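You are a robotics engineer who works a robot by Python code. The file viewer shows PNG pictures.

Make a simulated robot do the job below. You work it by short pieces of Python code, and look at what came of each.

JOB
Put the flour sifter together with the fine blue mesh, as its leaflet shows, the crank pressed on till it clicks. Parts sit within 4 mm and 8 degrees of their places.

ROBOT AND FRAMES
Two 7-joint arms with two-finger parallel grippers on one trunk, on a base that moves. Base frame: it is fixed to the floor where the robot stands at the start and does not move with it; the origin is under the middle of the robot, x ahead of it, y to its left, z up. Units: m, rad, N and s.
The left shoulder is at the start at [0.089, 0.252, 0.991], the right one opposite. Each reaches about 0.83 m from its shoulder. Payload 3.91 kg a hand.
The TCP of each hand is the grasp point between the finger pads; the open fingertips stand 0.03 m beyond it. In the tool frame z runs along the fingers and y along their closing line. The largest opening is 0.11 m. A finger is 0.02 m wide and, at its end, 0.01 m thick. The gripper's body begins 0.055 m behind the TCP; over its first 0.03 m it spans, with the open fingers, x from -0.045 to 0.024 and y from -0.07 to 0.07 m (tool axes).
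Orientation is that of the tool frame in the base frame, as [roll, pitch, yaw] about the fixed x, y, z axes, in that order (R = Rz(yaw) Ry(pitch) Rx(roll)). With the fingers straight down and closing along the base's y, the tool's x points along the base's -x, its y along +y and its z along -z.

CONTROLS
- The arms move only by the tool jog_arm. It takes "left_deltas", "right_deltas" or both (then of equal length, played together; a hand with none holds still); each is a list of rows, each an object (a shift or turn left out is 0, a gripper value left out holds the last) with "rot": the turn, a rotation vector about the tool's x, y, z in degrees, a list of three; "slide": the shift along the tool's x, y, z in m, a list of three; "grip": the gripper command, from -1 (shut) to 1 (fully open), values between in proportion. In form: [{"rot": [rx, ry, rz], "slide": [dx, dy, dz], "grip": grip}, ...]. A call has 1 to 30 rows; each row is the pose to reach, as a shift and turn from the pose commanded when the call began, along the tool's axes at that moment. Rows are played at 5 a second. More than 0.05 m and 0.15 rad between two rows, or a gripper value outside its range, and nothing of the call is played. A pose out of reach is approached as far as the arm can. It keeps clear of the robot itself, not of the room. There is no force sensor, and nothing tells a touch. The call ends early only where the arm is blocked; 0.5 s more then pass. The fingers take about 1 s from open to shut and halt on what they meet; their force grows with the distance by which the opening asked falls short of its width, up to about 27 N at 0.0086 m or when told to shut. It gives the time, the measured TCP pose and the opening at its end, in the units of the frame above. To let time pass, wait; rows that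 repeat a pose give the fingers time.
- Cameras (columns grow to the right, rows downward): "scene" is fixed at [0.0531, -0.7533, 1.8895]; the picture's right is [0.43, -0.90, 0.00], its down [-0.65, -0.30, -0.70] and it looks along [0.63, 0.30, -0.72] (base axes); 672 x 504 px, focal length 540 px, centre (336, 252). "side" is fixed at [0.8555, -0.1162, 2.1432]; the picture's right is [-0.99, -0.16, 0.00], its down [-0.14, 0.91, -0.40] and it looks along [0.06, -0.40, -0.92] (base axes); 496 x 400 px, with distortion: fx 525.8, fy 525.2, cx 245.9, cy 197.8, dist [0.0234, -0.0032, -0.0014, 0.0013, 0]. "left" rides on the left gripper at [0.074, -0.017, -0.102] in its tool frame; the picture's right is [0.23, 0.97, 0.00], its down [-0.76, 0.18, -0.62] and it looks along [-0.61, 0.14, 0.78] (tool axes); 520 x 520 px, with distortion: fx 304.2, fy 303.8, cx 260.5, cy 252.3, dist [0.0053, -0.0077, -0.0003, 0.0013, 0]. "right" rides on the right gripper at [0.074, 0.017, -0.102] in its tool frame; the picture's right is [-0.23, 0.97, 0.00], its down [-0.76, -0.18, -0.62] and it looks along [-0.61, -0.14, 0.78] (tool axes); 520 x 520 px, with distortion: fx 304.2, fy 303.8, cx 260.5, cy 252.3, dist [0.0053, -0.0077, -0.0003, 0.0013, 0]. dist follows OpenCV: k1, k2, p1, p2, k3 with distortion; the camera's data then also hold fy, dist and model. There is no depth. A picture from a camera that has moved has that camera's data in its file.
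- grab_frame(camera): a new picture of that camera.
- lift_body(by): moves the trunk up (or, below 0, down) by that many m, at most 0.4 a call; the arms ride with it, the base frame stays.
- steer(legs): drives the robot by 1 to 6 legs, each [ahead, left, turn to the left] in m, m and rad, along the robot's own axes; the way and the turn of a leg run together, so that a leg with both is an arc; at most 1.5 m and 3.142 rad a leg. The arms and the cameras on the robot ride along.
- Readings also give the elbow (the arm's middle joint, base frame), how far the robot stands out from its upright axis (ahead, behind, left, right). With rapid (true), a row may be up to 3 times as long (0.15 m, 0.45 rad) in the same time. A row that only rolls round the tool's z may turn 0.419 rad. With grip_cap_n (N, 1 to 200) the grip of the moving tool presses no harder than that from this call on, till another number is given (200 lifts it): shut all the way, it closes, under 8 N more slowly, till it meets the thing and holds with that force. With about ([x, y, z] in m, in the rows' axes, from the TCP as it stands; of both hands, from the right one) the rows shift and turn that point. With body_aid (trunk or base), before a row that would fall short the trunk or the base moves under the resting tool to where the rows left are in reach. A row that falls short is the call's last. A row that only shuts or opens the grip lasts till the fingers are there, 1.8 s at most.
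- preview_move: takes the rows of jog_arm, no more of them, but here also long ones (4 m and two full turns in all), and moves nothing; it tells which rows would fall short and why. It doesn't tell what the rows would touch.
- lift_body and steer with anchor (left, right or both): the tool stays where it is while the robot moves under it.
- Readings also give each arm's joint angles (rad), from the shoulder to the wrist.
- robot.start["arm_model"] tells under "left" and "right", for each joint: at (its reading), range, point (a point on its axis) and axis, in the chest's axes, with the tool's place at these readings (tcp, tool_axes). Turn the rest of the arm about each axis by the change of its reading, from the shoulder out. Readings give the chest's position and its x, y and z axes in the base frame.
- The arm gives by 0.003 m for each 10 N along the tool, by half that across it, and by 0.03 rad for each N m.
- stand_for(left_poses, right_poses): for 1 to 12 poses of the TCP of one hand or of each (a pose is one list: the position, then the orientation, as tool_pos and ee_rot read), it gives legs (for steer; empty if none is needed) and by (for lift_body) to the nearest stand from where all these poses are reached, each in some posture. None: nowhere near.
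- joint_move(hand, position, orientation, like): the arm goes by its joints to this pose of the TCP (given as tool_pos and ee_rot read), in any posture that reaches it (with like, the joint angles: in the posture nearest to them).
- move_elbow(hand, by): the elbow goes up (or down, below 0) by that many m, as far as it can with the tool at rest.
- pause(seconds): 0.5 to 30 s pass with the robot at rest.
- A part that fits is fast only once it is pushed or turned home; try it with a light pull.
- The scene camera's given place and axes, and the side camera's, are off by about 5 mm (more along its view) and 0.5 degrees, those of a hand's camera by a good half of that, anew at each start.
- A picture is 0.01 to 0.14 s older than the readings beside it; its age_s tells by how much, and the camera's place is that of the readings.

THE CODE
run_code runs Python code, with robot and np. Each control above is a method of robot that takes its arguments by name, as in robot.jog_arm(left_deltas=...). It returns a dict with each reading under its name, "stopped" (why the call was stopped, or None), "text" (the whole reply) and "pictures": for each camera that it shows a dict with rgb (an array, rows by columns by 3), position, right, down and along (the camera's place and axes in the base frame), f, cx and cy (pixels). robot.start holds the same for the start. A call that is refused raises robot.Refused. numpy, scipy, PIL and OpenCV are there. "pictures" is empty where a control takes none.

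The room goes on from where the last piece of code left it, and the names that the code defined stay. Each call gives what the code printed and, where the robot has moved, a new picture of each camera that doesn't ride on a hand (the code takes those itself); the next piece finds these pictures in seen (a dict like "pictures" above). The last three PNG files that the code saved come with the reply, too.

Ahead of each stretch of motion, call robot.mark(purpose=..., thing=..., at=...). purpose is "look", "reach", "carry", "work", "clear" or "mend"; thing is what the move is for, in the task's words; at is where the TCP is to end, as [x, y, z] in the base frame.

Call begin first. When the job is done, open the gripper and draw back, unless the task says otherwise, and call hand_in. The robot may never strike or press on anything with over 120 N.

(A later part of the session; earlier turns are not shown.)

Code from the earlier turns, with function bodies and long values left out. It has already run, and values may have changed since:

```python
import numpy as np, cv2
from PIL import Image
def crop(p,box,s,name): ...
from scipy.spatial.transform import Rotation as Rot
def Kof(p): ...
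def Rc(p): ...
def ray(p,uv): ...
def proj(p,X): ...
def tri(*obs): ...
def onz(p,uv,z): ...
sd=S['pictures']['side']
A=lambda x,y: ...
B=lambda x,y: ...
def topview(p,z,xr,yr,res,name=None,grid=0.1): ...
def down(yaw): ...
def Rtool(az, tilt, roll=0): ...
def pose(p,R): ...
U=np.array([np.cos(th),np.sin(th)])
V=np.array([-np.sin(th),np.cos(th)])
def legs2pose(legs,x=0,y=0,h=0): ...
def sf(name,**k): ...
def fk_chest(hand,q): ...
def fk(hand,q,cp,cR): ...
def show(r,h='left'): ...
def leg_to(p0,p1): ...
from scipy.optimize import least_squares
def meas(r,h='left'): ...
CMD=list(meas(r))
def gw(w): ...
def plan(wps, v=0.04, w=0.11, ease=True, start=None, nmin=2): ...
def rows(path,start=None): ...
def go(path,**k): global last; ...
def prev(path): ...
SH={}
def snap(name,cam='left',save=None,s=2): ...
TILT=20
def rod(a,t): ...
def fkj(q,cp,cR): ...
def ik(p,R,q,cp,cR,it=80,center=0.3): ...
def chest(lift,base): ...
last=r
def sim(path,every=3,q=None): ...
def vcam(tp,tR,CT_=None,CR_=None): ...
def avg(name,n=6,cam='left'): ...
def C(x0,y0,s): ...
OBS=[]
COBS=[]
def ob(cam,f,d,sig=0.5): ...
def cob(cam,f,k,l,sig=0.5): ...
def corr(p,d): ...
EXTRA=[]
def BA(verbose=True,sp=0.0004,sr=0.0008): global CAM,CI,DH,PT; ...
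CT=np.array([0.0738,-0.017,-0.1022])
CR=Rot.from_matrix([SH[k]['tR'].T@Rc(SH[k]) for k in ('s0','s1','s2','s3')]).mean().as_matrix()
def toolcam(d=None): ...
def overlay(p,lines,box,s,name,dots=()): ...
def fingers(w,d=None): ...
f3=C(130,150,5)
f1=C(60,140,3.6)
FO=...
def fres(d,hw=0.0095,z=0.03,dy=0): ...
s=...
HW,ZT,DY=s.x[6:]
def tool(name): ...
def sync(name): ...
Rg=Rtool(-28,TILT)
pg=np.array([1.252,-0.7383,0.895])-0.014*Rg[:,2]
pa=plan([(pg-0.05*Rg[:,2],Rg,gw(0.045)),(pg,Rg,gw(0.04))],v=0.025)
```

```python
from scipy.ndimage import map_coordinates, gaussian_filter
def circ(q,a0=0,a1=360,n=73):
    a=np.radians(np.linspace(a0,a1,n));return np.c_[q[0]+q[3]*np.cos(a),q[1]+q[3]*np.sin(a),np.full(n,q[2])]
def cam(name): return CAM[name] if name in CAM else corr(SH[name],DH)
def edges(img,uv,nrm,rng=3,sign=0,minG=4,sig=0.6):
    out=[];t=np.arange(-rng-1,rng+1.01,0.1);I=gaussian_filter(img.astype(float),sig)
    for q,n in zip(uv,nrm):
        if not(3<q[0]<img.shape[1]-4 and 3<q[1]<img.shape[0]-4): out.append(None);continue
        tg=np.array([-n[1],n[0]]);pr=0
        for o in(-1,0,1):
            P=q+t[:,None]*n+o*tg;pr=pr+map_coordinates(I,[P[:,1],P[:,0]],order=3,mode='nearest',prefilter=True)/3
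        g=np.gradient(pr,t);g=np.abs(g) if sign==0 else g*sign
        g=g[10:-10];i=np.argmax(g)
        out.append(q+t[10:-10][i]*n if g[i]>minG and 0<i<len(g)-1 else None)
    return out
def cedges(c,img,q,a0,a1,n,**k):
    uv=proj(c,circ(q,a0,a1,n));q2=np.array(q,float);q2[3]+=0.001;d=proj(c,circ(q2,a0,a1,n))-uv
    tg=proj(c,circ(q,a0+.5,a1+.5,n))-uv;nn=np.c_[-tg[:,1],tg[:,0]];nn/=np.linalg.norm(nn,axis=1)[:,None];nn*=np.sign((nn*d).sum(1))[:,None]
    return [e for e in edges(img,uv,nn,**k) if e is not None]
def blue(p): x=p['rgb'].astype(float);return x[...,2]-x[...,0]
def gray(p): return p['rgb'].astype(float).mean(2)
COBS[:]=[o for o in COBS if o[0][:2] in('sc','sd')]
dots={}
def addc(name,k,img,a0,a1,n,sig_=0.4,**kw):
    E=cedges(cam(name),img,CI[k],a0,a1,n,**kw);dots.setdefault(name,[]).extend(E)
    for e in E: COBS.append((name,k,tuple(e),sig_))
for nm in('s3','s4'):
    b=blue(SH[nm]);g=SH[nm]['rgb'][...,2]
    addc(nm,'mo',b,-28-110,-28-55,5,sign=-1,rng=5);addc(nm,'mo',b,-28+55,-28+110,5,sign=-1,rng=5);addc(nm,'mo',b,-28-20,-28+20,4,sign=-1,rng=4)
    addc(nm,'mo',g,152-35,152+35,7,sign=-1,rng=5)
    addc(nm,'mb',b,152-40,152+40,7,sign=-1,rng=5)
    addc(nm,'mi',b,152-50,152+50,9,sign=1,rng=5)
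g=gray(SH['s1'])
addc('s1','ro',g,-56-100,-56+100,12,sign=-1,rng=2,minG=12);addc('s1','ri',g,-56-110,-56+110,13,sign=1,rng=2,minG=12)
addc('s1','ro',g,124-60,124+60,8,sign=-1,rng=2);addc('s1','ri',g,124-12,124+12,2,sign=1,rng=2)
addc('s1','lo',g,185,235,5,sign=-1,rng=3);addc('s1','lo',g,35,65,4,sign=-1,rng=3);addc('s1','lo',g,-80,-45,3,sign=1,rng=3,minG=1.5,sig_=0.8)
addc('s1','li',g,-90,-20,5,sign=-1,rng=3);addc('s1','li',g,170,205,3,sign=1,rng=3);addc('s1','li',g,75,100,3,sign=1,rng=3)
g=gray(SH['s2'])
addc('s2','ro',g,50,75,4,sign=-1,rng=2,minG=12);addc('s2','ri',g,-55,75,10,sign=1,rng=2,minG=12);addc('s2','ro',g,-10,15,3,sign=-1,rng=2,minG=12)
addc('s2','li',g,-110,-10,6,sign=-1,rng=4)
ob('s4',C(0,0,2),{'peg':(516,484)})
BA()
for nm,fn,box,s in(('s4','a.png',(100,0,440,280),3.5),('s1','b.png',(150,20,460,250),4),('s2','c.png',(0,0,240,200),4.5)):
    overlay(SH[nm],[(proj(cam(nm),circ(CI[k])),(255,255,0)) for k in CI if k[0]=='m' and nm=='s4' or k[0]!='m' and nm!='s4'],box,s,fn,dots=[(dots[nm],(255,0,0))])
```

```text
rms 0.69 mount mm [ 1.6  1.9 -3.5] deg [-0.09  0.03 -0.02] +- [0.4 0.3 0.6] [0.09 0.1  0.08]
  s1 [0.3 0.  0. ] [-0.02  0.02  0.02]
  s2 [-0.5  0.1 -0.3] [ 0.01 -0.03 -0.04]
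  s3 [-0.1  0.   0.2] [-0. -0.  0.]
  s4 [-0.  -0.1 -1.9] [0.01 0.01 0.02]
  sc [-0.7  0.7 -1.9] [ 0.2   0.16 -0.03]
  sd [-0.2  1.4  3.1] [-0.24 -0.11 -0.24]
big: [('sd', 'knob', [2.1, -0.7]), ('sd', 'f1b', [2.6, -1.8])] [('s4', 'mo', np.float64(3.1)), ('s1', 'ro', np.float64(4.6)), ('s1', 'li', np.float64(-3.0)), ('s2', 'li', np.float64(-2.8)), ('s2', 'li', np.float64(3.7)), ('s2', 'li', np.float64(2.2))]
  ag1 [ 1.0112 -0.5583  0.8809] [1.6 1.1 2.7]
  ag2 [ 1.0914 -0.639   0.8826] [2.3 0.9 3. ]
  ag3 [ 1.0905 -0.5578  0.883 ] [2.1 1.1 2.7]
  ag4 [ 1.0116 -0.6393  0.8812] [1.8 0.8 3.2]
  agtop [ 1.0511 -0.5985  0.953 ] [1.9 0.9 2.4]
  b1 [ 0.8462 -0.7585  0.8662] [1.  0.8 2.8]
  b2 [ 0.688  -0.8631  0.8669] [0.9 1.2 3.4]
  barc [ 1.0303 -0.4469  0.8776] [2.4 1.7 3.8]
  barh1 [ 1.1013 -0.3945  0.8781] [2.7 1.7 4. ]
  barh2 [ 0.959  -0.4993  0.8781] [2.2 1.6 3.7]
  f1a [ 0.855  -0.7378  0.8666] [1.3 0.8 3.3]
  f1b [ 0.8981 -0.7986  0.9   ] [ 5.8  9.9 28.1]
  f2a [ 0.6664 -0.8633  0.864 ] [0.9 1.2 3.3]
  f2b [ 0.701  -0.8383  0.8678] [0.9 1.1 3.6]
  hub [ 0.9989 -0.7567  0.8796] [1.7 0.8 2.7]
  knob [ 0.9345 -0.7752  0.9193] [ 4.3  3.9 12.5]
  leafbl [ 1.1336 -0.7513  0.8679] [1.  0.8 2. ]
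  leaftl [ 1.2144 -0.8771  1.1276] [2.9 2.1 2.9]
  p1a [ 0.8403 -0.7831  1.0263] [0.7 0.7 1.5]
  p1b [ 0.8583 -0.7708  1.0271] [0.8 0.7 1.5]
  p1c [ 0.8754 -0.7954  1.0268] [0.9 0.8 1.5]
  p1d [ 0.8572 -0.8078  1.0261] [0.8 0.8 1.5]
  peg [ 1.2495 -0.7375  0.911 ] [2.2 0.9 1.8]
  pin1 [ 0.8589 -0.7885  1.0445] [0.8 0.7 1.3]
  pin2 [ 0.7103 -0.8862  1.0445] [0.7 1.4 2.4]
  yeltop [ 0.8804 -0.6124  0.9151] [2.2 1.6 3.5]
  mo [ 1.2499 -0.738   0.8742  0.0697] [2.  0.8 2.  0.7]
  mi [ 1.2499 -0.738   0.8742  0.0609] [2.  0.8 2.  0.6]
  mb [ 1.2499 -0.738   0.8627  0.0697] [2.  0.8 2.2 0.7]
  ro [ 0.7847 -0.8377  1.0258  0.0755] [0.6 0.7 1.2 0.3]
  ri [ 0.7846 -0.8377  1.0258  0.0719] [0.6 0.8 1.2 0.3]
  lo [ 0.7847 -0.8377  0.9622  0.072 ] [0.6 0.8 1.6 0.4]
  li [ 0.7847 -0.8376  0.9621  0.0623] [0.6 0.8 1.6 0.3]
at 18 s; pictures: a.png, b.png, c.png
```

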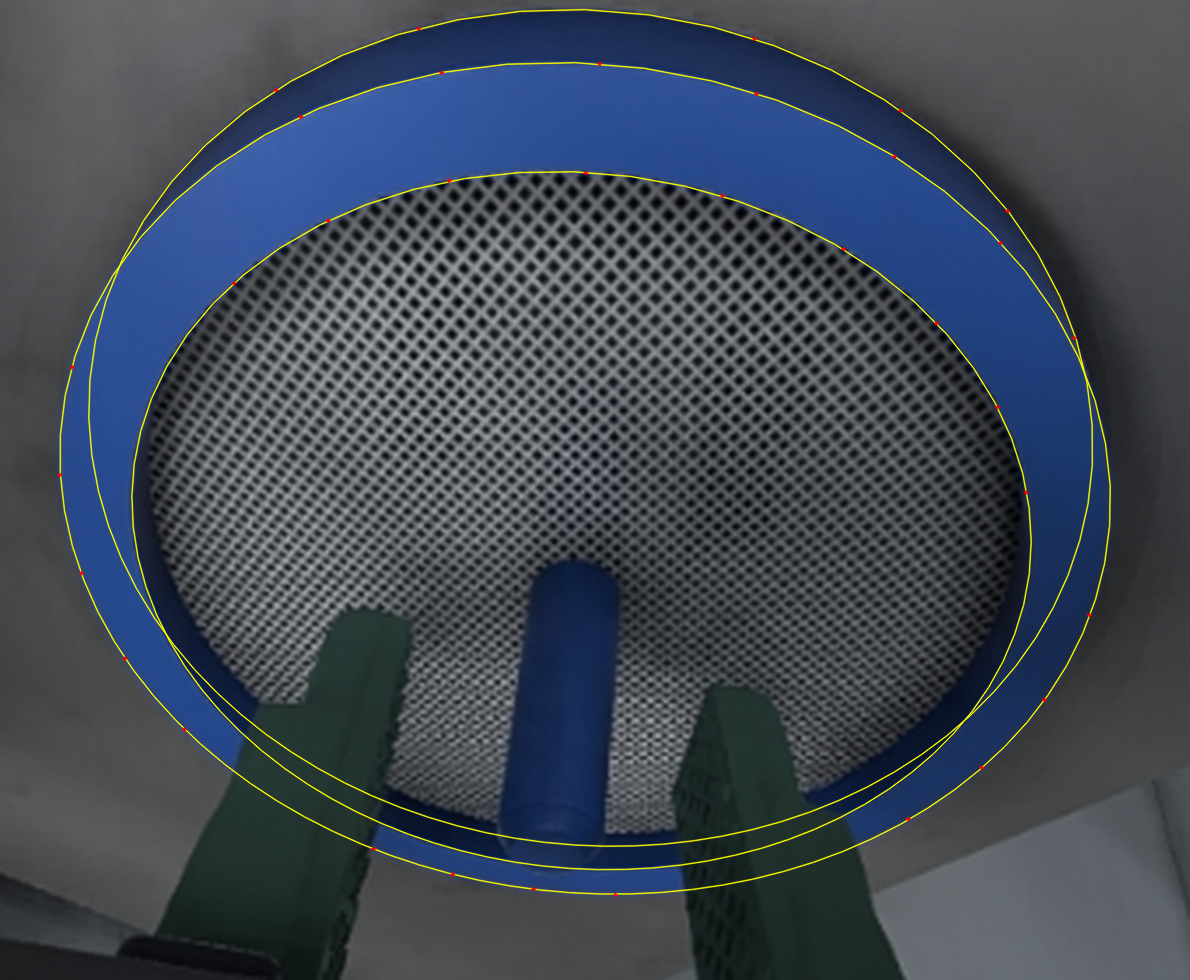

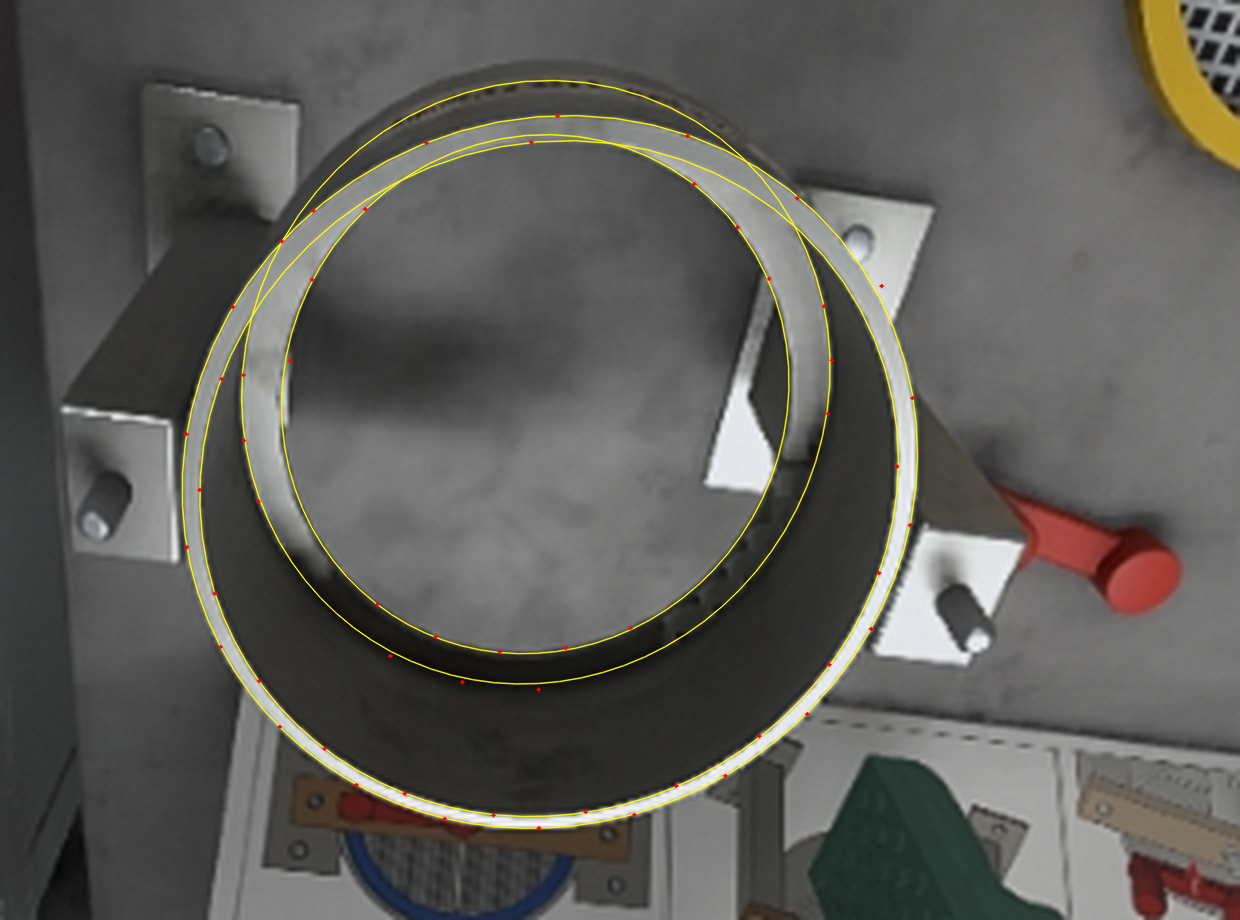

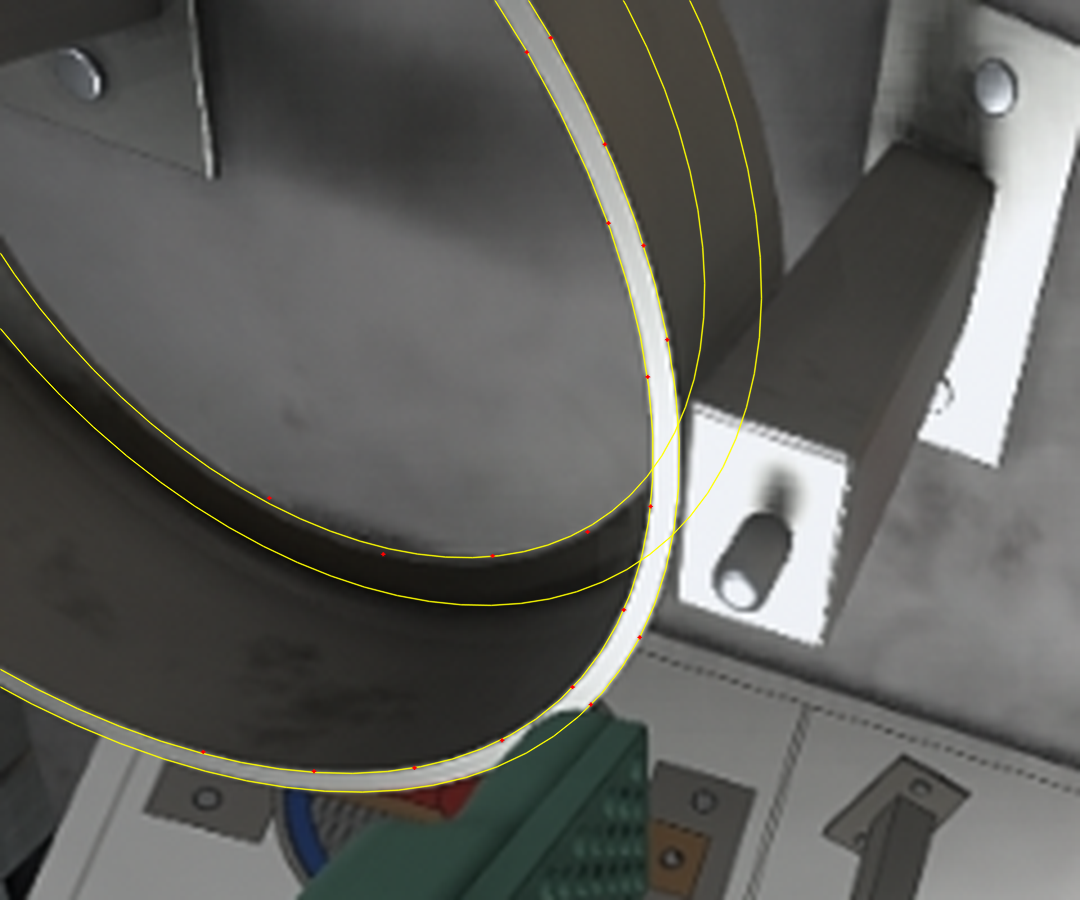

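```python
import types
def lsq_irls(res,x0,**k):
    x=np.array(x0,float);w=np.ones(len(res(x)))
    for it in range(12):
        r=res(x)
        if it>=2: w=1/np.sqrt(np.maximum(1,np.abs(r)/1.5))
        J=np.array([(res(x+1e-6*np.eye(1,len(x),i)[0])-r)/1e-6 for i in range(len(x))]).T
        dx=np.linalg.lstsq(J*w[:,None],-r*w,rcond=None)[0];x+=dx
        if it>3 and np.abs(dx).max()<2e-5:break
    return types.SimpleNamespace(x=x,jac=J*w[:,None])
import scipy.optimize
least_squares=lsq_irls
BA(sp=0.0005)
```

```text
rms 0.58 mount mm [ 1.8  1.6 -2.4] deg [-0.12 -0.03  0.02] +- [0.3 0.3 0.5] [0.08 0.1  0.08]
  s1 [ 0.2 -0.1  0.1] [-0.02  0.01  0.01]
  s2 [-0.3  0.2 -0.1] [ 0.   -0.03 -0.03]
  s3 [0.2 0.3 0.2] [-0.01  0.01  0.  ]
  s4 [-0.  -0.4 -0.2] [0.02 0.01 0.02]
  sc [-2.   1.9 -5. ] [ 0.22  0.2  -0.01]
  sd [-1.4  0.7 -2.9] [-0.34 -0.18 -0.08]
big: [] [('s4', 'mo', np.float64(3.0)), ('s1', 'ro', np.float64(4.6)), ('s1', 'li', np.float64(-2.9)), ('s2', 'li', np.float64(-2.8)), ('s2', 'li', np.float64(3.6)), ('s2', 'li', np.float64(2.2))]
  ag1 [ 1.0146 -0.5574  0.8757] [1.5 1.  2.5]
  ag2 [ 1.0961 -0.6391  0.8768] [2.1 0.8 2.8]
  ag3 [ 1.0949 -0.557   0.8778] [1.8 1.  2.4]
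  ag4 [ 1.0153 -0.6393  0.8752] [1.7 0.7 2.9]
  agtop [ 1.055  -0.598   0.9484] [1.8 0.8 2.2]
  b1 [ 0.8472 -0.7593  0.8632] [0.9 0.7 2.5]
  b2 [ 0.6882 -0.8642  0.8637] [0.8 1.1 3.2]
  barc [ 1.0347 -0.4455  0.8717] [2.2 1.6 3.7]
  barh1 [ 1.1064 -0.3929  0.8724] [2.5 1.6 3.9]
  barh2 [ 0.9628 -0.4982  0.8722] [2.1 1.5 3.5]
  f1a [ 0.8566 -0.7384  0.8621] [0.9 0.7 2.3]
  f1b [ 0.9058 -0.8109  0.8654] [1.9 3.3 8.8]
  f2a [ 0.6665 -0.8645  0.8607] [0.8 1.1 3.1]
  f2b [ 0.7012 -0.8393  0.8646] [0.8 1.  3.4]
  hub [ 1.0016 -0.7577  0.8752] [1.5 0.7 2.4]
  knob [ 0.9412 -0.7811  0.9003] [2. 2. 6.]
  leafbl [ 1.1353 -0.7522  0.8653] [0.9 0.8 1.8]
  leaftl [ 1.2188 -0.8793  1.1244] [2.5 2.  2.7]
  p1a [ 0.8411 -0.7839  1.0244] [0.6 0.6 1.3]
  p1b [ 0.8592 -0.7716  1.0253] [0.6 0.6 1.3]
  p1c [ 0.8764 -0.7963  1.0249] [0.7 0.7 1.4]
  p1d [ 0.8581 -0.8086  1.0243] [0.7 0.7 1.3]
  peg [ 1.254  -0.7391  0.9073] [1.7 0.7 1.4]
  pin1 [ 0.8598 -0.7894  1.0426] [0.6 0.6 1.2]
  pin2 [ 0.7106 -0.8877  1.0416] [0.7 1.3 2.3]
  yeltop [ 0.8834 -0.6121  0.9095] [1.9 1.4 3.2]
  mo [ 1.2534 -0.7392  0.8708  0.0707] [0.9 0.5 1.  0.4]
  mi [ 1.2534 -0.7392  0.8707  0.0618] [1.  0.5 1.  0.4]
  mb [ 1.2534 -0.7392  0.8591  0.0707] [1.  0.5 1.1 0.4]
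  ro [ 0.7852 -0.8386  1.0239  0.0758] [0.5 0.7 1.  0.3]
  ri [ 0.7852 -0.8386  1.0239  0.0721] [0.5 0.7 1.  0.3]
  lo [ 0.7853 -0.8386  0.9603  0.0723] [0.5 0.7 1.3 0.3]
  li [ 0.7853 -0.8385  0.9602  0.0625] [0.5 0.7 1.3 0.3]
at 18 s; pictures: none, as the robot has not moved
```

```python
r=go([(CMD[0],CMD[1],-1.0)])
snap('s5');avg('s5',3);crop(SH['s5'],(0,0,520,520),2,'a.png');print(tool('s5')[0])
```

```text
t 19.2 rows 1 stopped None pos [ 1.247  -0.7369  0.9089] err mm [-0.8 -0.8  0.7] rot err [-0.02  0.14  0.43] w 0.0131
   q [1.787, 1.569, -1.941, 0.848, -1.363, 0.881, -2.77] elbow [0.9636, -0.521, 1.187] chest [0.3785, -0.4758, 1.2089]
[ 1.24806965 -0.73792857  0.9099976 ]
at 19 s; pictures: scene, side, a.png
```

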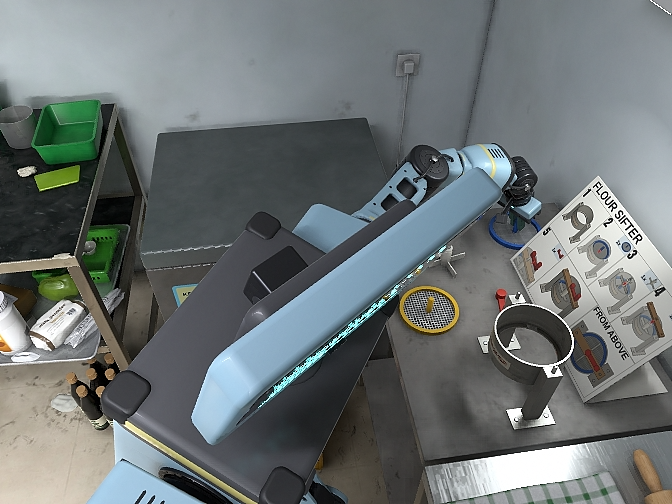

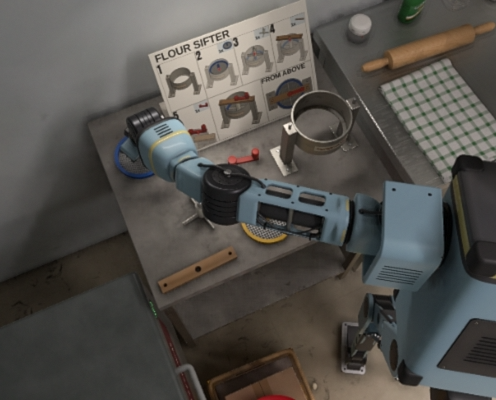

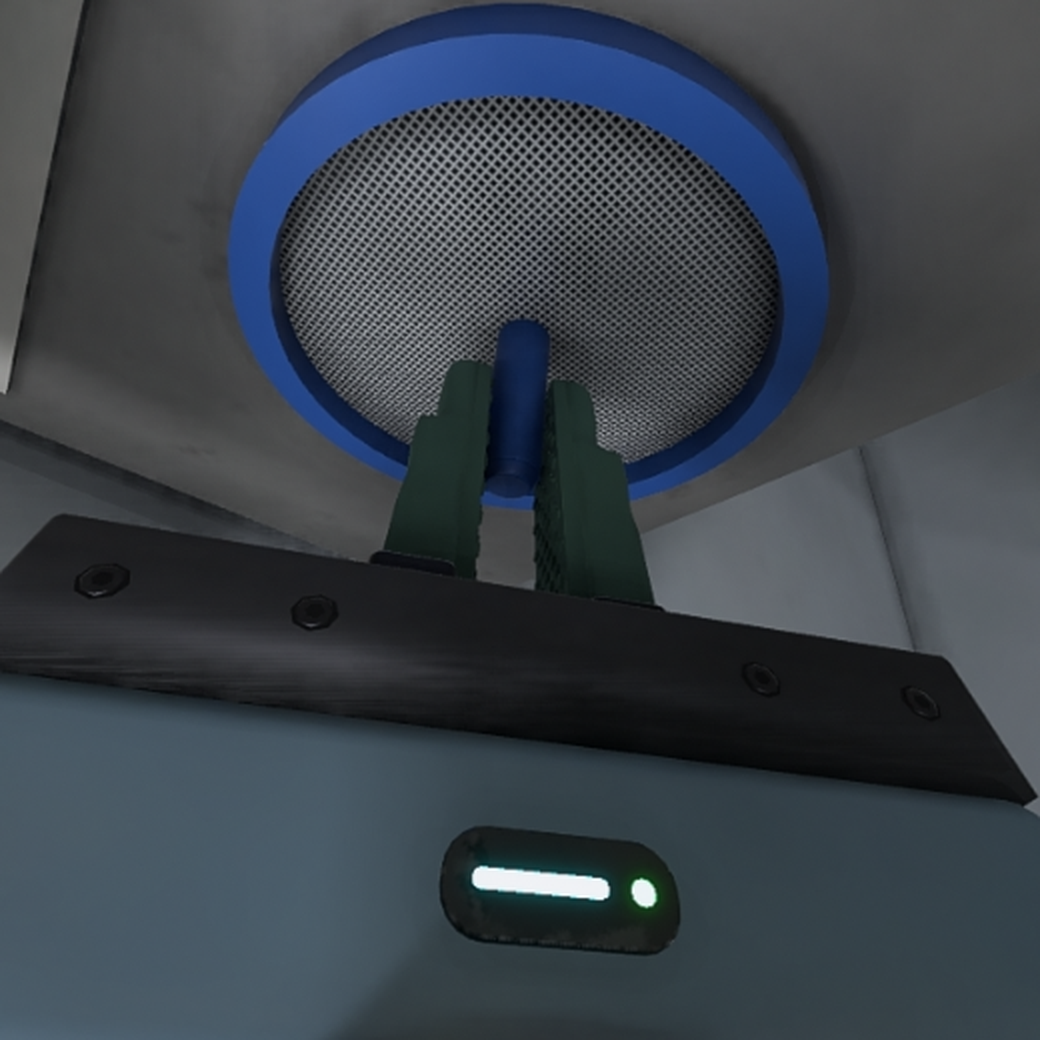

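```python
from scipy.optimize import least_squares as LS
RO,RI,HM=CI['mo'][3],CI['mi'][3],CI['mo'][2]-CI['mb'][2]
def circ3(c,R,z,r,a): a=np.radians(np.atleast_1d(a));return c+(R@np.array([r*np.cos(a),r*np.sin(a),np.full(len(a),z)])).T
def fit_model(c,specs,c0,R0,free=(0,1,2,3,4),rngs=(5,2.5),prior=None):
    # specs: (img,z,r,angles,sign); object frame c0,R0 ; returns refined
    x=np.zeros(6)
    def T(x): return c0+x[:3],Rot.from_rotvec(R0@x[3:]).as_matrix()@R0
    for rg in rngs:
        E=[];cc,RR=T(x)
        for img,z,r,ang,sg in specs:
            ang=np.array(ang,float);uv=proj(c,circ3(cc,RR,z,r,ang));d=proj(c,circ3(cc,RR,z,r+.001,ang))-uv;tg=proj(c,circ3(cc,RR,z,r,ang+.5))-uv
            nn=np.c_[-tg[:,1],tg[:,0]];nn/=np.linalg.norm(nn,axis=1)[:,None];nn*=np.sign((nn*d).sum(1))[:,None]
            for a,n,e in zip(ang,nn,edges(img,uv,nn,rng=rg,sign=sg)):
                if e is not None:E.append((z,r,a,n,e))
        def res(y):
            xx=x.copy();xx[list(free)]=y;cc,RR=T(xx)
            uv=proj(c,np.vstack([circ3(cc,RR,z,r,a) for z,r,a,n,e in E]));rr=((uv-np.array([e[4] for e in E]))*np.array([e[3] for e in E])).sum(1)
            return rr if prior is None else np.r_[rr,0.3*xx/np.array(prior)]
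        s=LS(res,x[list(free)],loss='soft_l1',f_scale=0.4,x_scale=0.001);x[list(free)]=s.x
    return (*T(x),np.sqrt(np.mean(s.fun**2)),[e[4] for e in E])
def mesh_fit(nm,c0,R0):
    p=SH[nm];b=blue(p);g=p['rgb'][...,2];L=np.linspace
    specs=[(b,HM,RO,np.r_[L(-110,-45,8),L(45,110,8)],-1),(g,HM,RO,L(145,215,9),-1),(b,0,RO,L(140,220,9),-1),(b,HM,RI,L(125,235,11),1)]
    return fit_model(cam(nm),specs,c0,R0)
Rz=lambda a:Rot.from_euler('z',a,degrees=True).as_matrix()
mc,mR,rms,E=mesh_fit('s5',CI['mb'][:3],Rz(-28));print(mc,mR[:,2],rms)
tp,tR=tool('s5');Hc=tR.T@(mc-tp);HR=tR.T@mR;print(Hc,HR.round(3))
def tool_for(c,R): 
    tR=R@HR.T;return c-tR@Hc,tR
def uv2(u,v,z): xy=u*U+v*V;return np.array([xy[0],xy[1],z])
RC=CI['ri'][:3].copy()
sync('s5')
W=[(*tool_for(mc+[-0.003,0.002,0.04],Rz(-28)),None),(*tool_for(uv2(1.23,0.59,1.0),Rz(-34)),None),(*tool_for(uv2(1.15,0.40,1.075),Rz(-48)),None),(*tool_for(uv2(1.135,0.215,1.07),Rz(-60)),None),(*tool_for(np.r_[RC[:2],1.04],Rz(-62)),None)]
pa=plan(W,v=0.035);print(len(pa));prev(pa);sim(pa)
for p,R,g in pa: c=p+R@Hc;print(round(c[:2]@U,3),round(c[:2]@V,3),round(c[2],3),end=' | ')
```

```text
[ 1.25334079 -0.74062439  0.85930953] [-0.00177669  0.00239329  0.99999556] 0.45663288940162394
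[0.0116506  0.00020139 0.04968457] [[-0.941 -0.007 -0.337]
 [-0.007  1.    -0.002]
 [ 0.337  0.001 -0.941]]
23
every row is in reach
0 [ 1.248 -0.738  0.918] [ 1.78  1.57 -1.9   0.84 -1.38  0.91 -2.78] 0.0 elb [ 0.96 -0.52  1.19]
3 [ 1.23  -0.723  0.989] [ 1.87  1.74 -1.67  1.09 -1.65  1.15 -2.69] 0.0 elb [ 0.96 -0.47  1.2 ]
6 [ 1.168 -0.693  1.051] [ 1.85  1.96 -1.46  1.49 -1.72  1.33 -2.61] 0.0 elb [ 0.95 -0.4   1.21]
9 [ 1.091 -0.701  1.094] [ 1.79  2.04 -1.3   1.78 -1.69  1.44 -2.49] 0.0 elb [ 0.94 -0.37  1.22]
12 [ 1.003 -0.721  1.122] [ 1.72  2.04 -1.15  2.04 -1.63  1.52 -2.34] 0.0 elb [ 0.94 -0.37  1.24]
15 [ 0.919 -0.751  1.125] [ 1.63  1.94 -1.02  2.22 -1.6   1.56 -2.15] 0.0 elb [ 0.95 -0.41  1.24]
18 [ 0.838 -0.8    1.123] [ 1.53  1.66 -0.85  2.29 -1.64  1.68 -1.96] 0.0 elb [ 0.96 -0.49  1.22]
21 [ 0.786 -0.831  1.097] [ 1.54  1.46 -0.91  2.3  -1.74  1.72 -1.86] 0.0 elb [ 0.96 -0.56  1.2 ]
22 [ 0.782 -0.834  1.091] [ 1.54  1.45 -0.94  2.31 -1.76  1.71 -1.85] 0.0 elb [ 0.96 -0.56  1.2 ]
1.311 0.632 0.867 | 1.31 0.631 0.886 | 1.305 0.629 0.912 | 1.289 0.625 0.938 | 1.268 0.617 0.962 | 1.246 0.605 0.983 | 1.23 0.59 1.0 | 1.218 0.57 1.015 | 1.206 0.547 1.03 | 1.194 0.521 1.043 | 1.183 0.493 1.055 | 1.172 0.464 1.065 | 1.162 0.435 1.072 | 1.152 0.407 1.075 | 1.145 0.379 1.075 | 1.14 0.349 1.075 | 1.138 0.316 1.074 | 1.137 0.284 1.073 | 1.136 0.253 1.072 | 1.136 0.226 1.071 | 1.134 0.204 1.063 | 1.134 0.192 1.046 | 1.133 0.188 1.04 |
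at 19 s; pictures: scene, side
```

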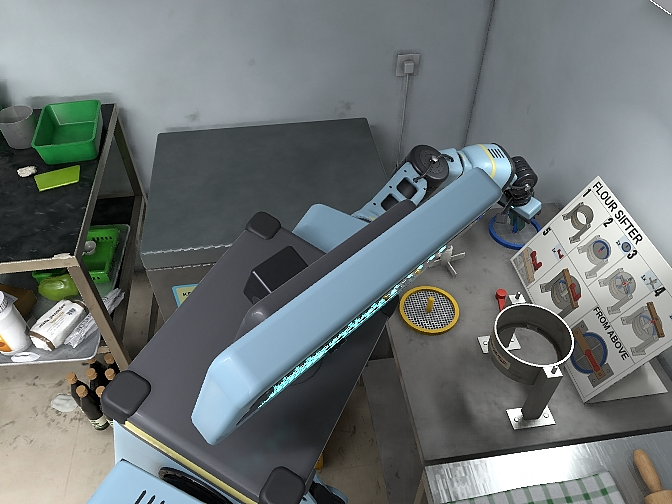

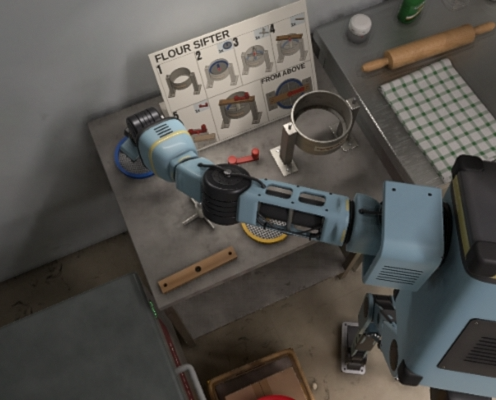

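```python
robot.mark(purpose='carry',thing='blue mesh',at=tool_for(np.r_[RC[:2],0.961],Rz(-62))[0].tolist())
r=go(pa)
snap('s6');avg('s6',3);print(tool('s6')[0],CMD[0])
tp,tR=tool('s6');mc,mR,rms,E=mesh_fit('s6',tp+tR@Hc,tR@HR);print(mc,mR[:,2],rms,tR.T@(mc-tp))
overlay(SH['s6'],[(proj(cam('s6'),circ(CI[k])),(255,255,0)) for k in('ro','ri')],(60,0,480,320),3,'a.png',dots=[(E,(255,0,0))])
```

```text
t 24.2 rows 23 stopped None pos [ 0.7792 -0.8308  1.0883] err mm [-3.1  2.8 -2.4] rot err [-0.02 -0.34 -0.04] w 0.0
   q [1.915, 1.471, -1.353, 2.327, -1.752, 1.662, -1.822] elbow [0.961, -0.5591, 1.2113] chest [0.3791, -0.4759, 1.2098]
[ 0.77928513 -0.83083264  1.08945926] [ 0.782341   -0.83355338  1.09070366]
Traceback (most recent call last):
  File "code25", line 5, in <module>
    tp,tR=tool('s6');mc,mR,rms,E=mesh_fit('s6',tp+tR@Hc,tR@HR);print(mc,mR[:,2],rms,tR.T@(mc-tp))
                                 ~~~~~~~~^^^^^^^^^^^^^^^^^^^^^
  File "code24", line 25, in mesh_fit
    return fit_model(cam(nm),specs,c0,R0)
  File "code24", line 20, in fit_model
    s=LS(res,x[list(free)],loss='soft_l1',f_scale=0.4,x_scale=0.001);x[list(free)]=s.x
  File "code24", line 18, in res
    uv=proj(c,np.vstack([circ3(cc,RR,z,r,a) for z,r,a,n,e in E]));rr=((uv-np.array([e[4] for e in E]))*np.array([e[3] for e in E])).sum(1)
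              ~~~~~~~~~^^^^^^^^^^^^^^^^^^^^^^^^^^^^^^^^^^^^^^^^^
ValueError: need at least one array to concatenate
at 24 s; pictures: scene, side
```

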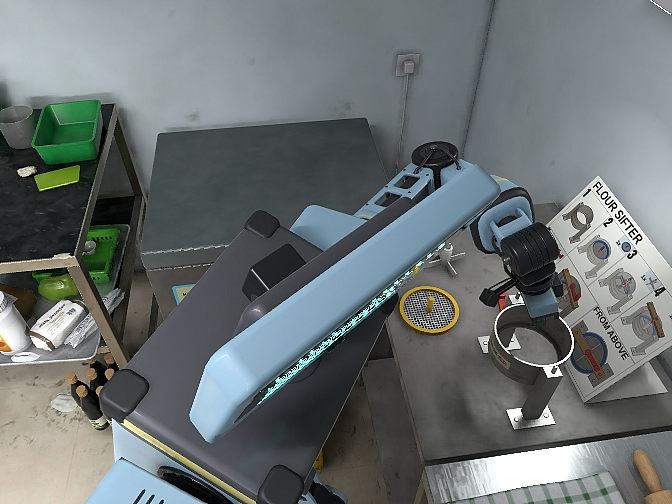

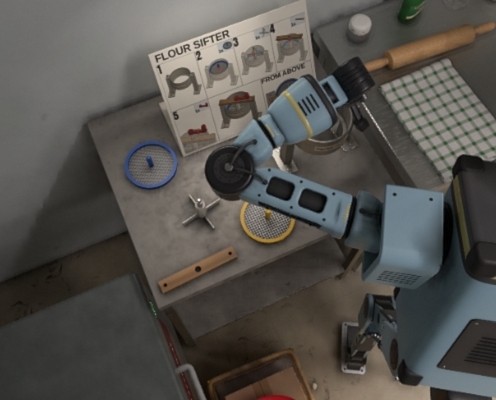

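```python
print([repr(g) for p,R,g in pa]);print(last['text'])
sd2=dict(seen['side']);sc2=dict(seen['scene'])
crop(SH['s6'],(0,0,520,520),2,'a.png')
crop(SH['s5'],(190,140,340,310),7,'b.png')
a=np.hstack([np.array(Image.fromarray(p['rgb']).crop((80,60,230,250)).resize((600,760),Image.LANCZOS)) for p in(sd,sd2)]);Image.fromarray(a).save('c.png')
print(onz(CAM['sd'],(150.5,164.5),0.871), onz(CAM['sd'],(140,154.5),0.871))
```

```text
['-1.0', '-1.0', '-1.0', '-1.0', '-1.0', '-1.0', '-1.0', '-1.0', '-1.0', '-1.0', '-1.0', '-1.0', '-1.0', '-1.0', '-1.0', '-1.0', '-1.0', '-1.0', '-1.0', '-1.0', '-1.0', '-1.0', '-1.0']
time: 24.2
left_tool_pos: [0.7792, -0.8308, 1.0883]
left_ee_rot: [3.138, 0.347, 2.065]
left_gripper_width: 0.0
left_joint angles: [1.915, 1.471, -1.353, 2.327, -1.752, 1.662, -1.822]
left_elbow: [0.961, -0.5591, 1.2113]
right_tool_pos: [0.023, -0.7581, 1.3419]
right_ee_rot: [3.141, 0.0, 1.571]
right_gripper_width: 0.1101
right_joint angles: [0.269, 2.152, 0.757, 1.854, -0.764, 1.932, -2.45]
right_elbow: [-0.1386, -0.5289, 1.403]
left joints allow a turn about the tool's z of: [1.047, -4.712]
trunk travel left (down, up): [-0.459, 0.055]
robot x, y, heading: [0.3819, -0.4527, -1.568]
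stands out: [0.409, 0.28, 0.649, 0.599]
chest position: [0.3791, -0.4759, 1.2098]
chest axes: [[0.0004, -0.9458, -0.3247], [1.0, 0.0005, 0.0], [0.0001, -0.3247, 0.9458]]
[ 1.2169875  -0.71086264  0.871     ] [ 1.25230348 -0.73621334  0.871     ]
at 24 s; pictures: a.png, b.png, c.png
```

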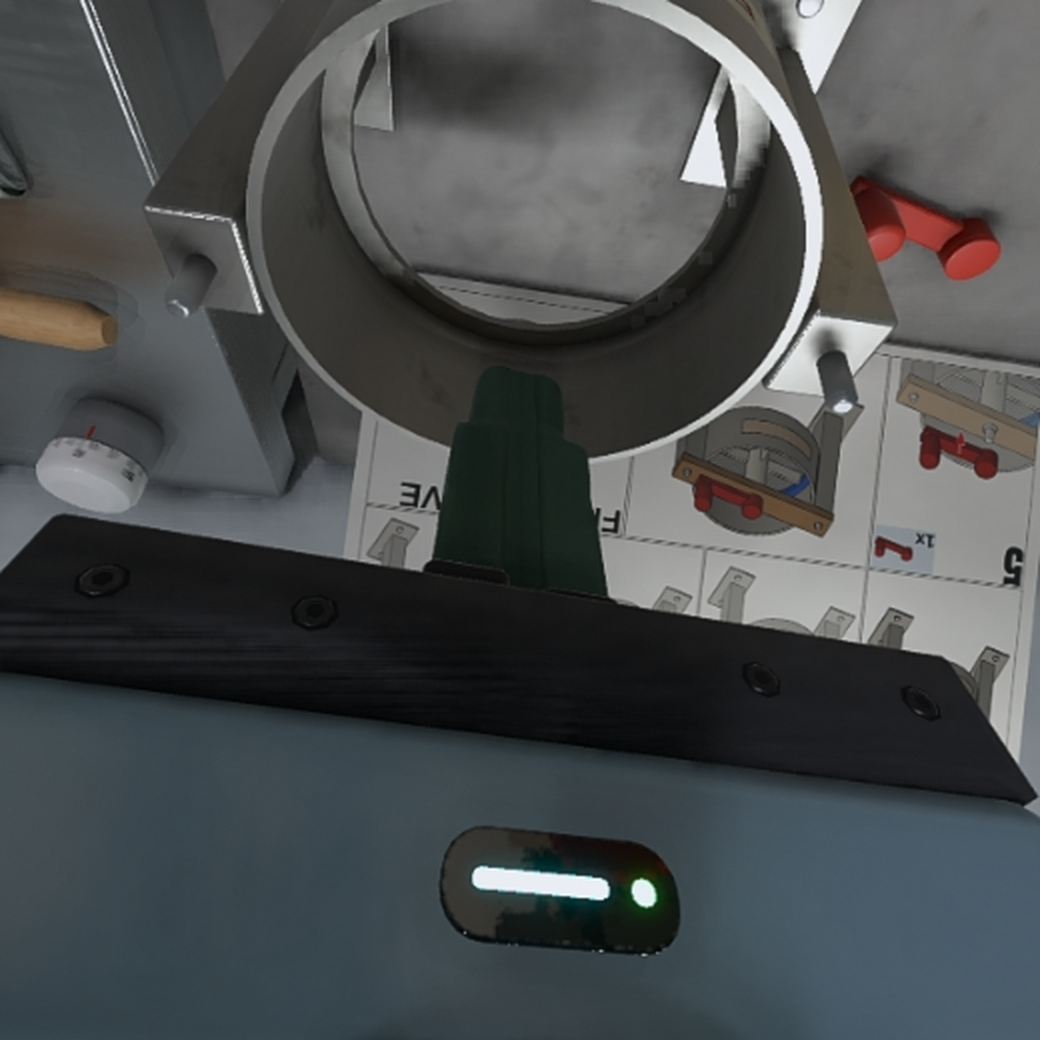

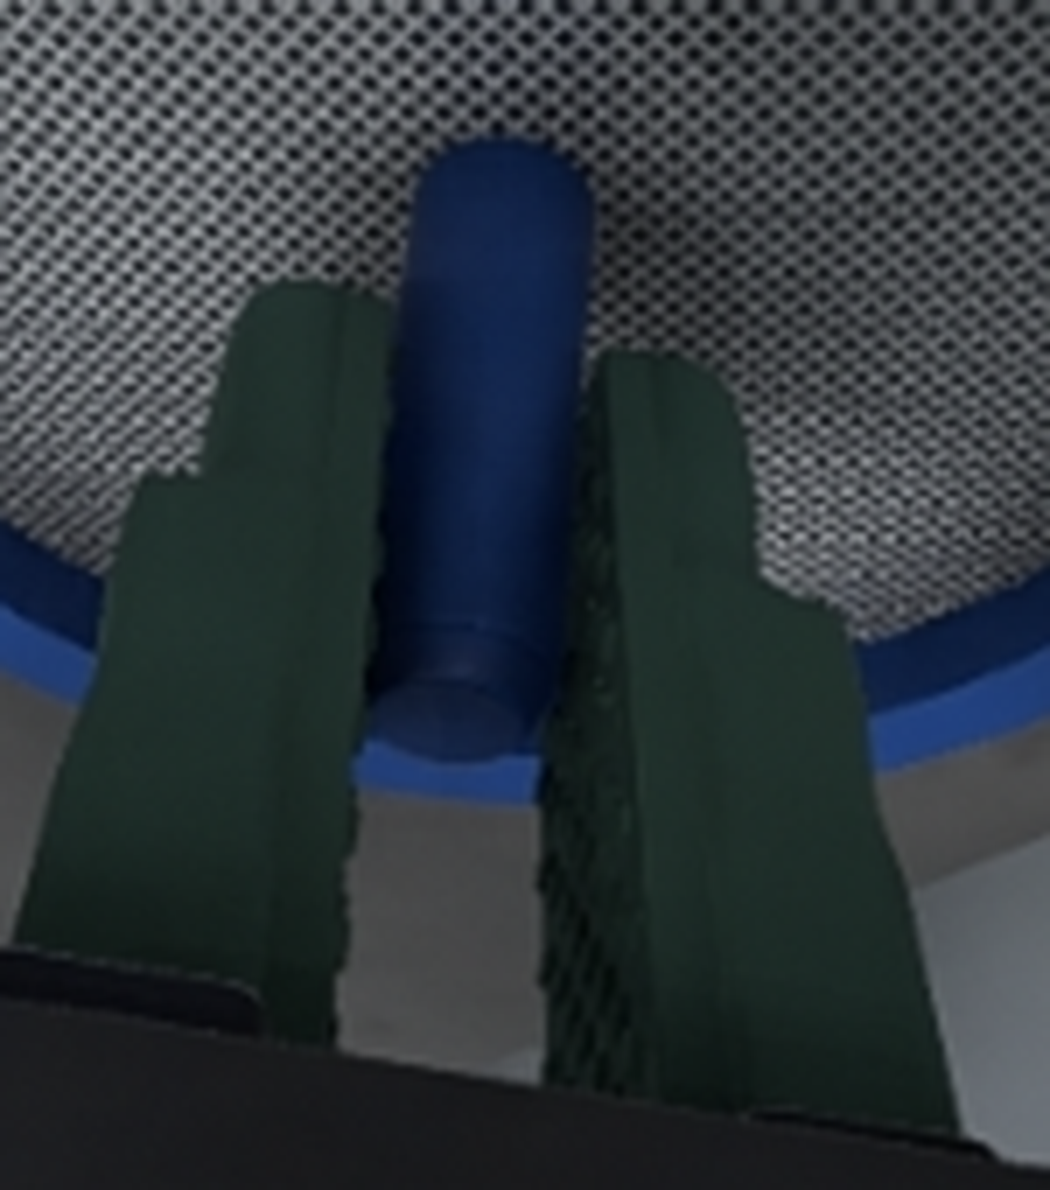

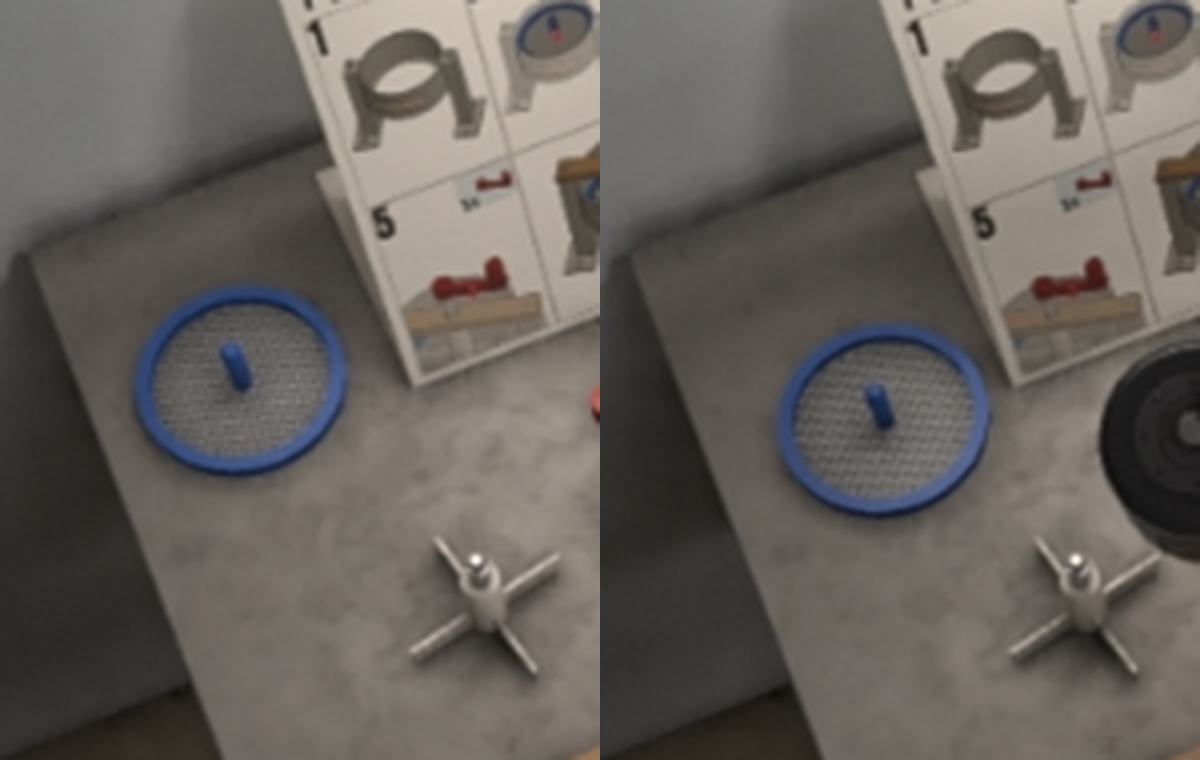

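```python
g=gray(SH['s6'])
addc('s6','ro',g,-56-110,-56-30,7,sign=-1,rng=5,minG=8);addc('s6','ri',g,-56-130,-56-30,8,sign=1,rng=5,minG=8)
addc('s6','ro',g,-56+30,-56+130,8,sign=-1,rng=5,minG=8);addc('s6','ri',g,-56+30,-56+130,8,sign=1,rng=5,minG=8)
addc('s6','ro',g,130,170,4,sign=-1,rng=4,minG=8);addc('s6','ri',g,130,170,4,sign=1,rng=4,minG=8)
addc('s6','lo',g,190,235,4,sign=-1,rng=4,minG=4)
ob('s6',C(0,0,2),{'pin1':(843,405),'pin2':(177,307),'hub':(973,259),'p1b':(892,326),'b1':(808,5)},0.7)
COBS[:]=[o for o in COBS if not(o[0]=='s2' and o[1]=='li')]
BA(sp=0.0005)
overlay(SH['s6'],[(proj(cam('s6'),circ(CI[k])),(255,255,0)) for k in('ro','ri','lo','li')],(60,0,480,260),3,'a.png',dots=[(dots['s6'],(255,0,0))])
m0=np.array([1.218,-0.7135,0.859]);T2=10
Rg=Rtool(-28,T2);pg=m0+[0,0,0.024]-0.015*Rg[:,2];print(pg)
W=[([0.84,-0.80,1.125],Rtool(-56,16),gw(0.02)),([1.05,-0.70,1.09],Rtool(-40,12),gw(0.045)),(pg+[-0.012,0.006,0.062],Rg,gw(0.045))]
pa=plan(W);print(len(pa));prev(pa+[(pg,Rg,gw(0.045))]);sim(pa+[(pg,Rg,0)])
```

```text
rms 0.54 mount mm [ 1.6  1.5 -2.7] deg [-0.17  0.05 -0.01] +- [0.3 0.3 0.5] [0.07 0.09 0.07]
  s1 [ 0.1  0.2 -0.1] [-0.04 -0.    0.01]
  s2 [-0.7  0.3 -0.1] [-0.01 -0.03 -0.03]
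  s3 [0.1 0.3 0.2] [-0.  0.  0.]
  s4 [ 0.  -0.3 -0.2] [0.02 0.01 0.02]
  s6 [ 0.6 -0.6  0. ] [0.03 0.02 0.01]
  sc [-1.8  0.8 -3.4] [ 0.16  0.21 -0.1 ]
  sd [-1.2  0.7 -3. ] [-0.33 -0.17 -0.14]
big: [] [('s4', 'mo', np.float64(2.9)), ('s1', 'ro', np.float64(4.3)), ('s1', 'li', np.float64(-2.8)), ('s6', 'ri', np.float64(-3.7))]
  ag1 [ 1.0142 -0.5576  0.8763] [1.4 1.  2.5]
  ag2 [ 1.0957 -0.6392  0.8776] [2.  0.8 2.7]
  ag3 [ 1.0944 -0.5572  0.8785] [1.8 1.  2.4]
  ag4 [ 1.015  -0.6395  0.8759] [1.6 0.7 2.9]
  agtop [ 1.0546 -0.5981  0.949 ] [1.7 0.8 2.2]
  b1 [ 0.8471 -0.7599  0.8644] [0.9 0.6 2.2]
  b2 [ 0.6884 -0.8644  0.8652] [0.7 1.1 3.1]
  barc [ 1.0343 -0.4459  0.8721] [2.2 1.6 3.6]
  barh1 [ 1.1059 -0.3932  0.8725] [2.4 1.6 3.8]
  barh2 [ 0.9624 -0.4986  0.8728] [2.  1.5 3.5]
  f1a [ 0.8565 -0.7386  0.8633] [0.8 0.6 2.2]
  f1b [ 0.9056 -0.8109  0.8669] [1.8 3.3 8.7]
  f2a [ 0.6668 -0.8646  0.8623] [0.7 1.1 3. ]
  f2b [ 0.7014 -0.8395  0.8661] [0.7 1.  3.2]
  hub [ 1.001  -0.7575  0.8769] [1.4 0.6 1.9]
  knob [ 0.9411 -0.7812  0.9014] [2.  2.  5.9]
  leafbl [ 1.135  -0.7519  0.8664] [0.9 0.8 1.7]
  leaftl [ 1.2185 -0.8786  1.1253] [2.5 1.9 2.7]
  p1a [ 0.8409 -0.7839  1.0253] [0.6 0.6 1.1]
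  p1b [ 0.859  -0.7719  1.0262] [0.6 0.5 1. ]
  p1c [ 0.8761 -0.7963  1.0259] [0.7 0.6 1.2]
  p1d [ 0.8579 -0.8087  1.0252] [0.6 0.7 1.2]
  peg [ 1.2537 -0.7389  0.9076] [1.7 0.7 1.4]
  pin1 [ 0.8595 -0.7893  1.0437] [0.6 0.5 0.9]
  pin2 [ 0.7104 -0.8868  1.0444] [0.5 1.  1.1]
  yeltop [ 0.8831 -0.6124  0.9105] [1.9 1.4 3.1]
  mo [ 1.2533 -0.7391  0.871   0.0707] [0.9 0.5 1.  0.4]
  mi [ 1.2532 -0.7391  0.871   0.0618] [0.9 0.5 1.  0.4]
  mb [ 1.2533 -0.7391  0.8594  0.0707] [0.9 0.5 1.1 0.4]
  ro [ 0.7851 -0.8386  1.025   0.0757] [0.4 0.6 0.8 0.2]
  ri [ 0.7851 -0.8386  1.0249  0.072 ] [0.4 0.6 0.8 0.2]
  lo [ 0.7851 -0.8386  0.9621  0.0721] [0.4 0.6 1.  0.2]
  li [ 0.7851 -0.8384  0.962   0.0623] [0.4 0.6 1.  0.2]
[ 1.21570017 -0.71227716  0.89777212]
17
every row is in reach
0 [ 0.789 -0.83   1.096] [ 1.94  1.49 -1.34  2.3  -1.72  1.67 -1.85] 0.0 elb [ 0.96 -0.55  1.21]
3 [ 0.86  -0.789  1.125] [ 1.96  1.68 -1.26  2.22 -1.6   1.76 -2.  ] 0.0 elb [ 0.97 -0.49  1.21]
6 [ 0.956 -0.731  1.113] [ 1.8   1.94 -1.19  2.1  -1.58  1.65 -2.24] 0.0 elb [ 0.95 -0.4   1.22]
9 [ 1.049 -0.7    1.09 ] [ 1.68  2.03 -1.23  1.85 -1.57  1.52 -2.43] 0.0 elb [ 0.94 -0.38  1.24]
12 [ 1.132 -0.701  1.039] [ 1.6   1.93 -1.34  1.51 -1.57  1.37 -2.55] 0.0 elb [ 0.95 -0.41  1.24]
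15 [ 1.198 -0.706  0.967] [ 1.56  1.75 -1.51  1.12 -1.47  1.2  -2.69] 0.0 elb [ 0.96 -0.47  1.21]
17 [ 1.216 -0.712  0.898] [ 1.5   1.6  -1.69  0.9  -1.28  1.01 -2.81] 0.0 elb [ 0.96 -0.51  1.19]
at 24 s; pictures: scene, side, a.png
```

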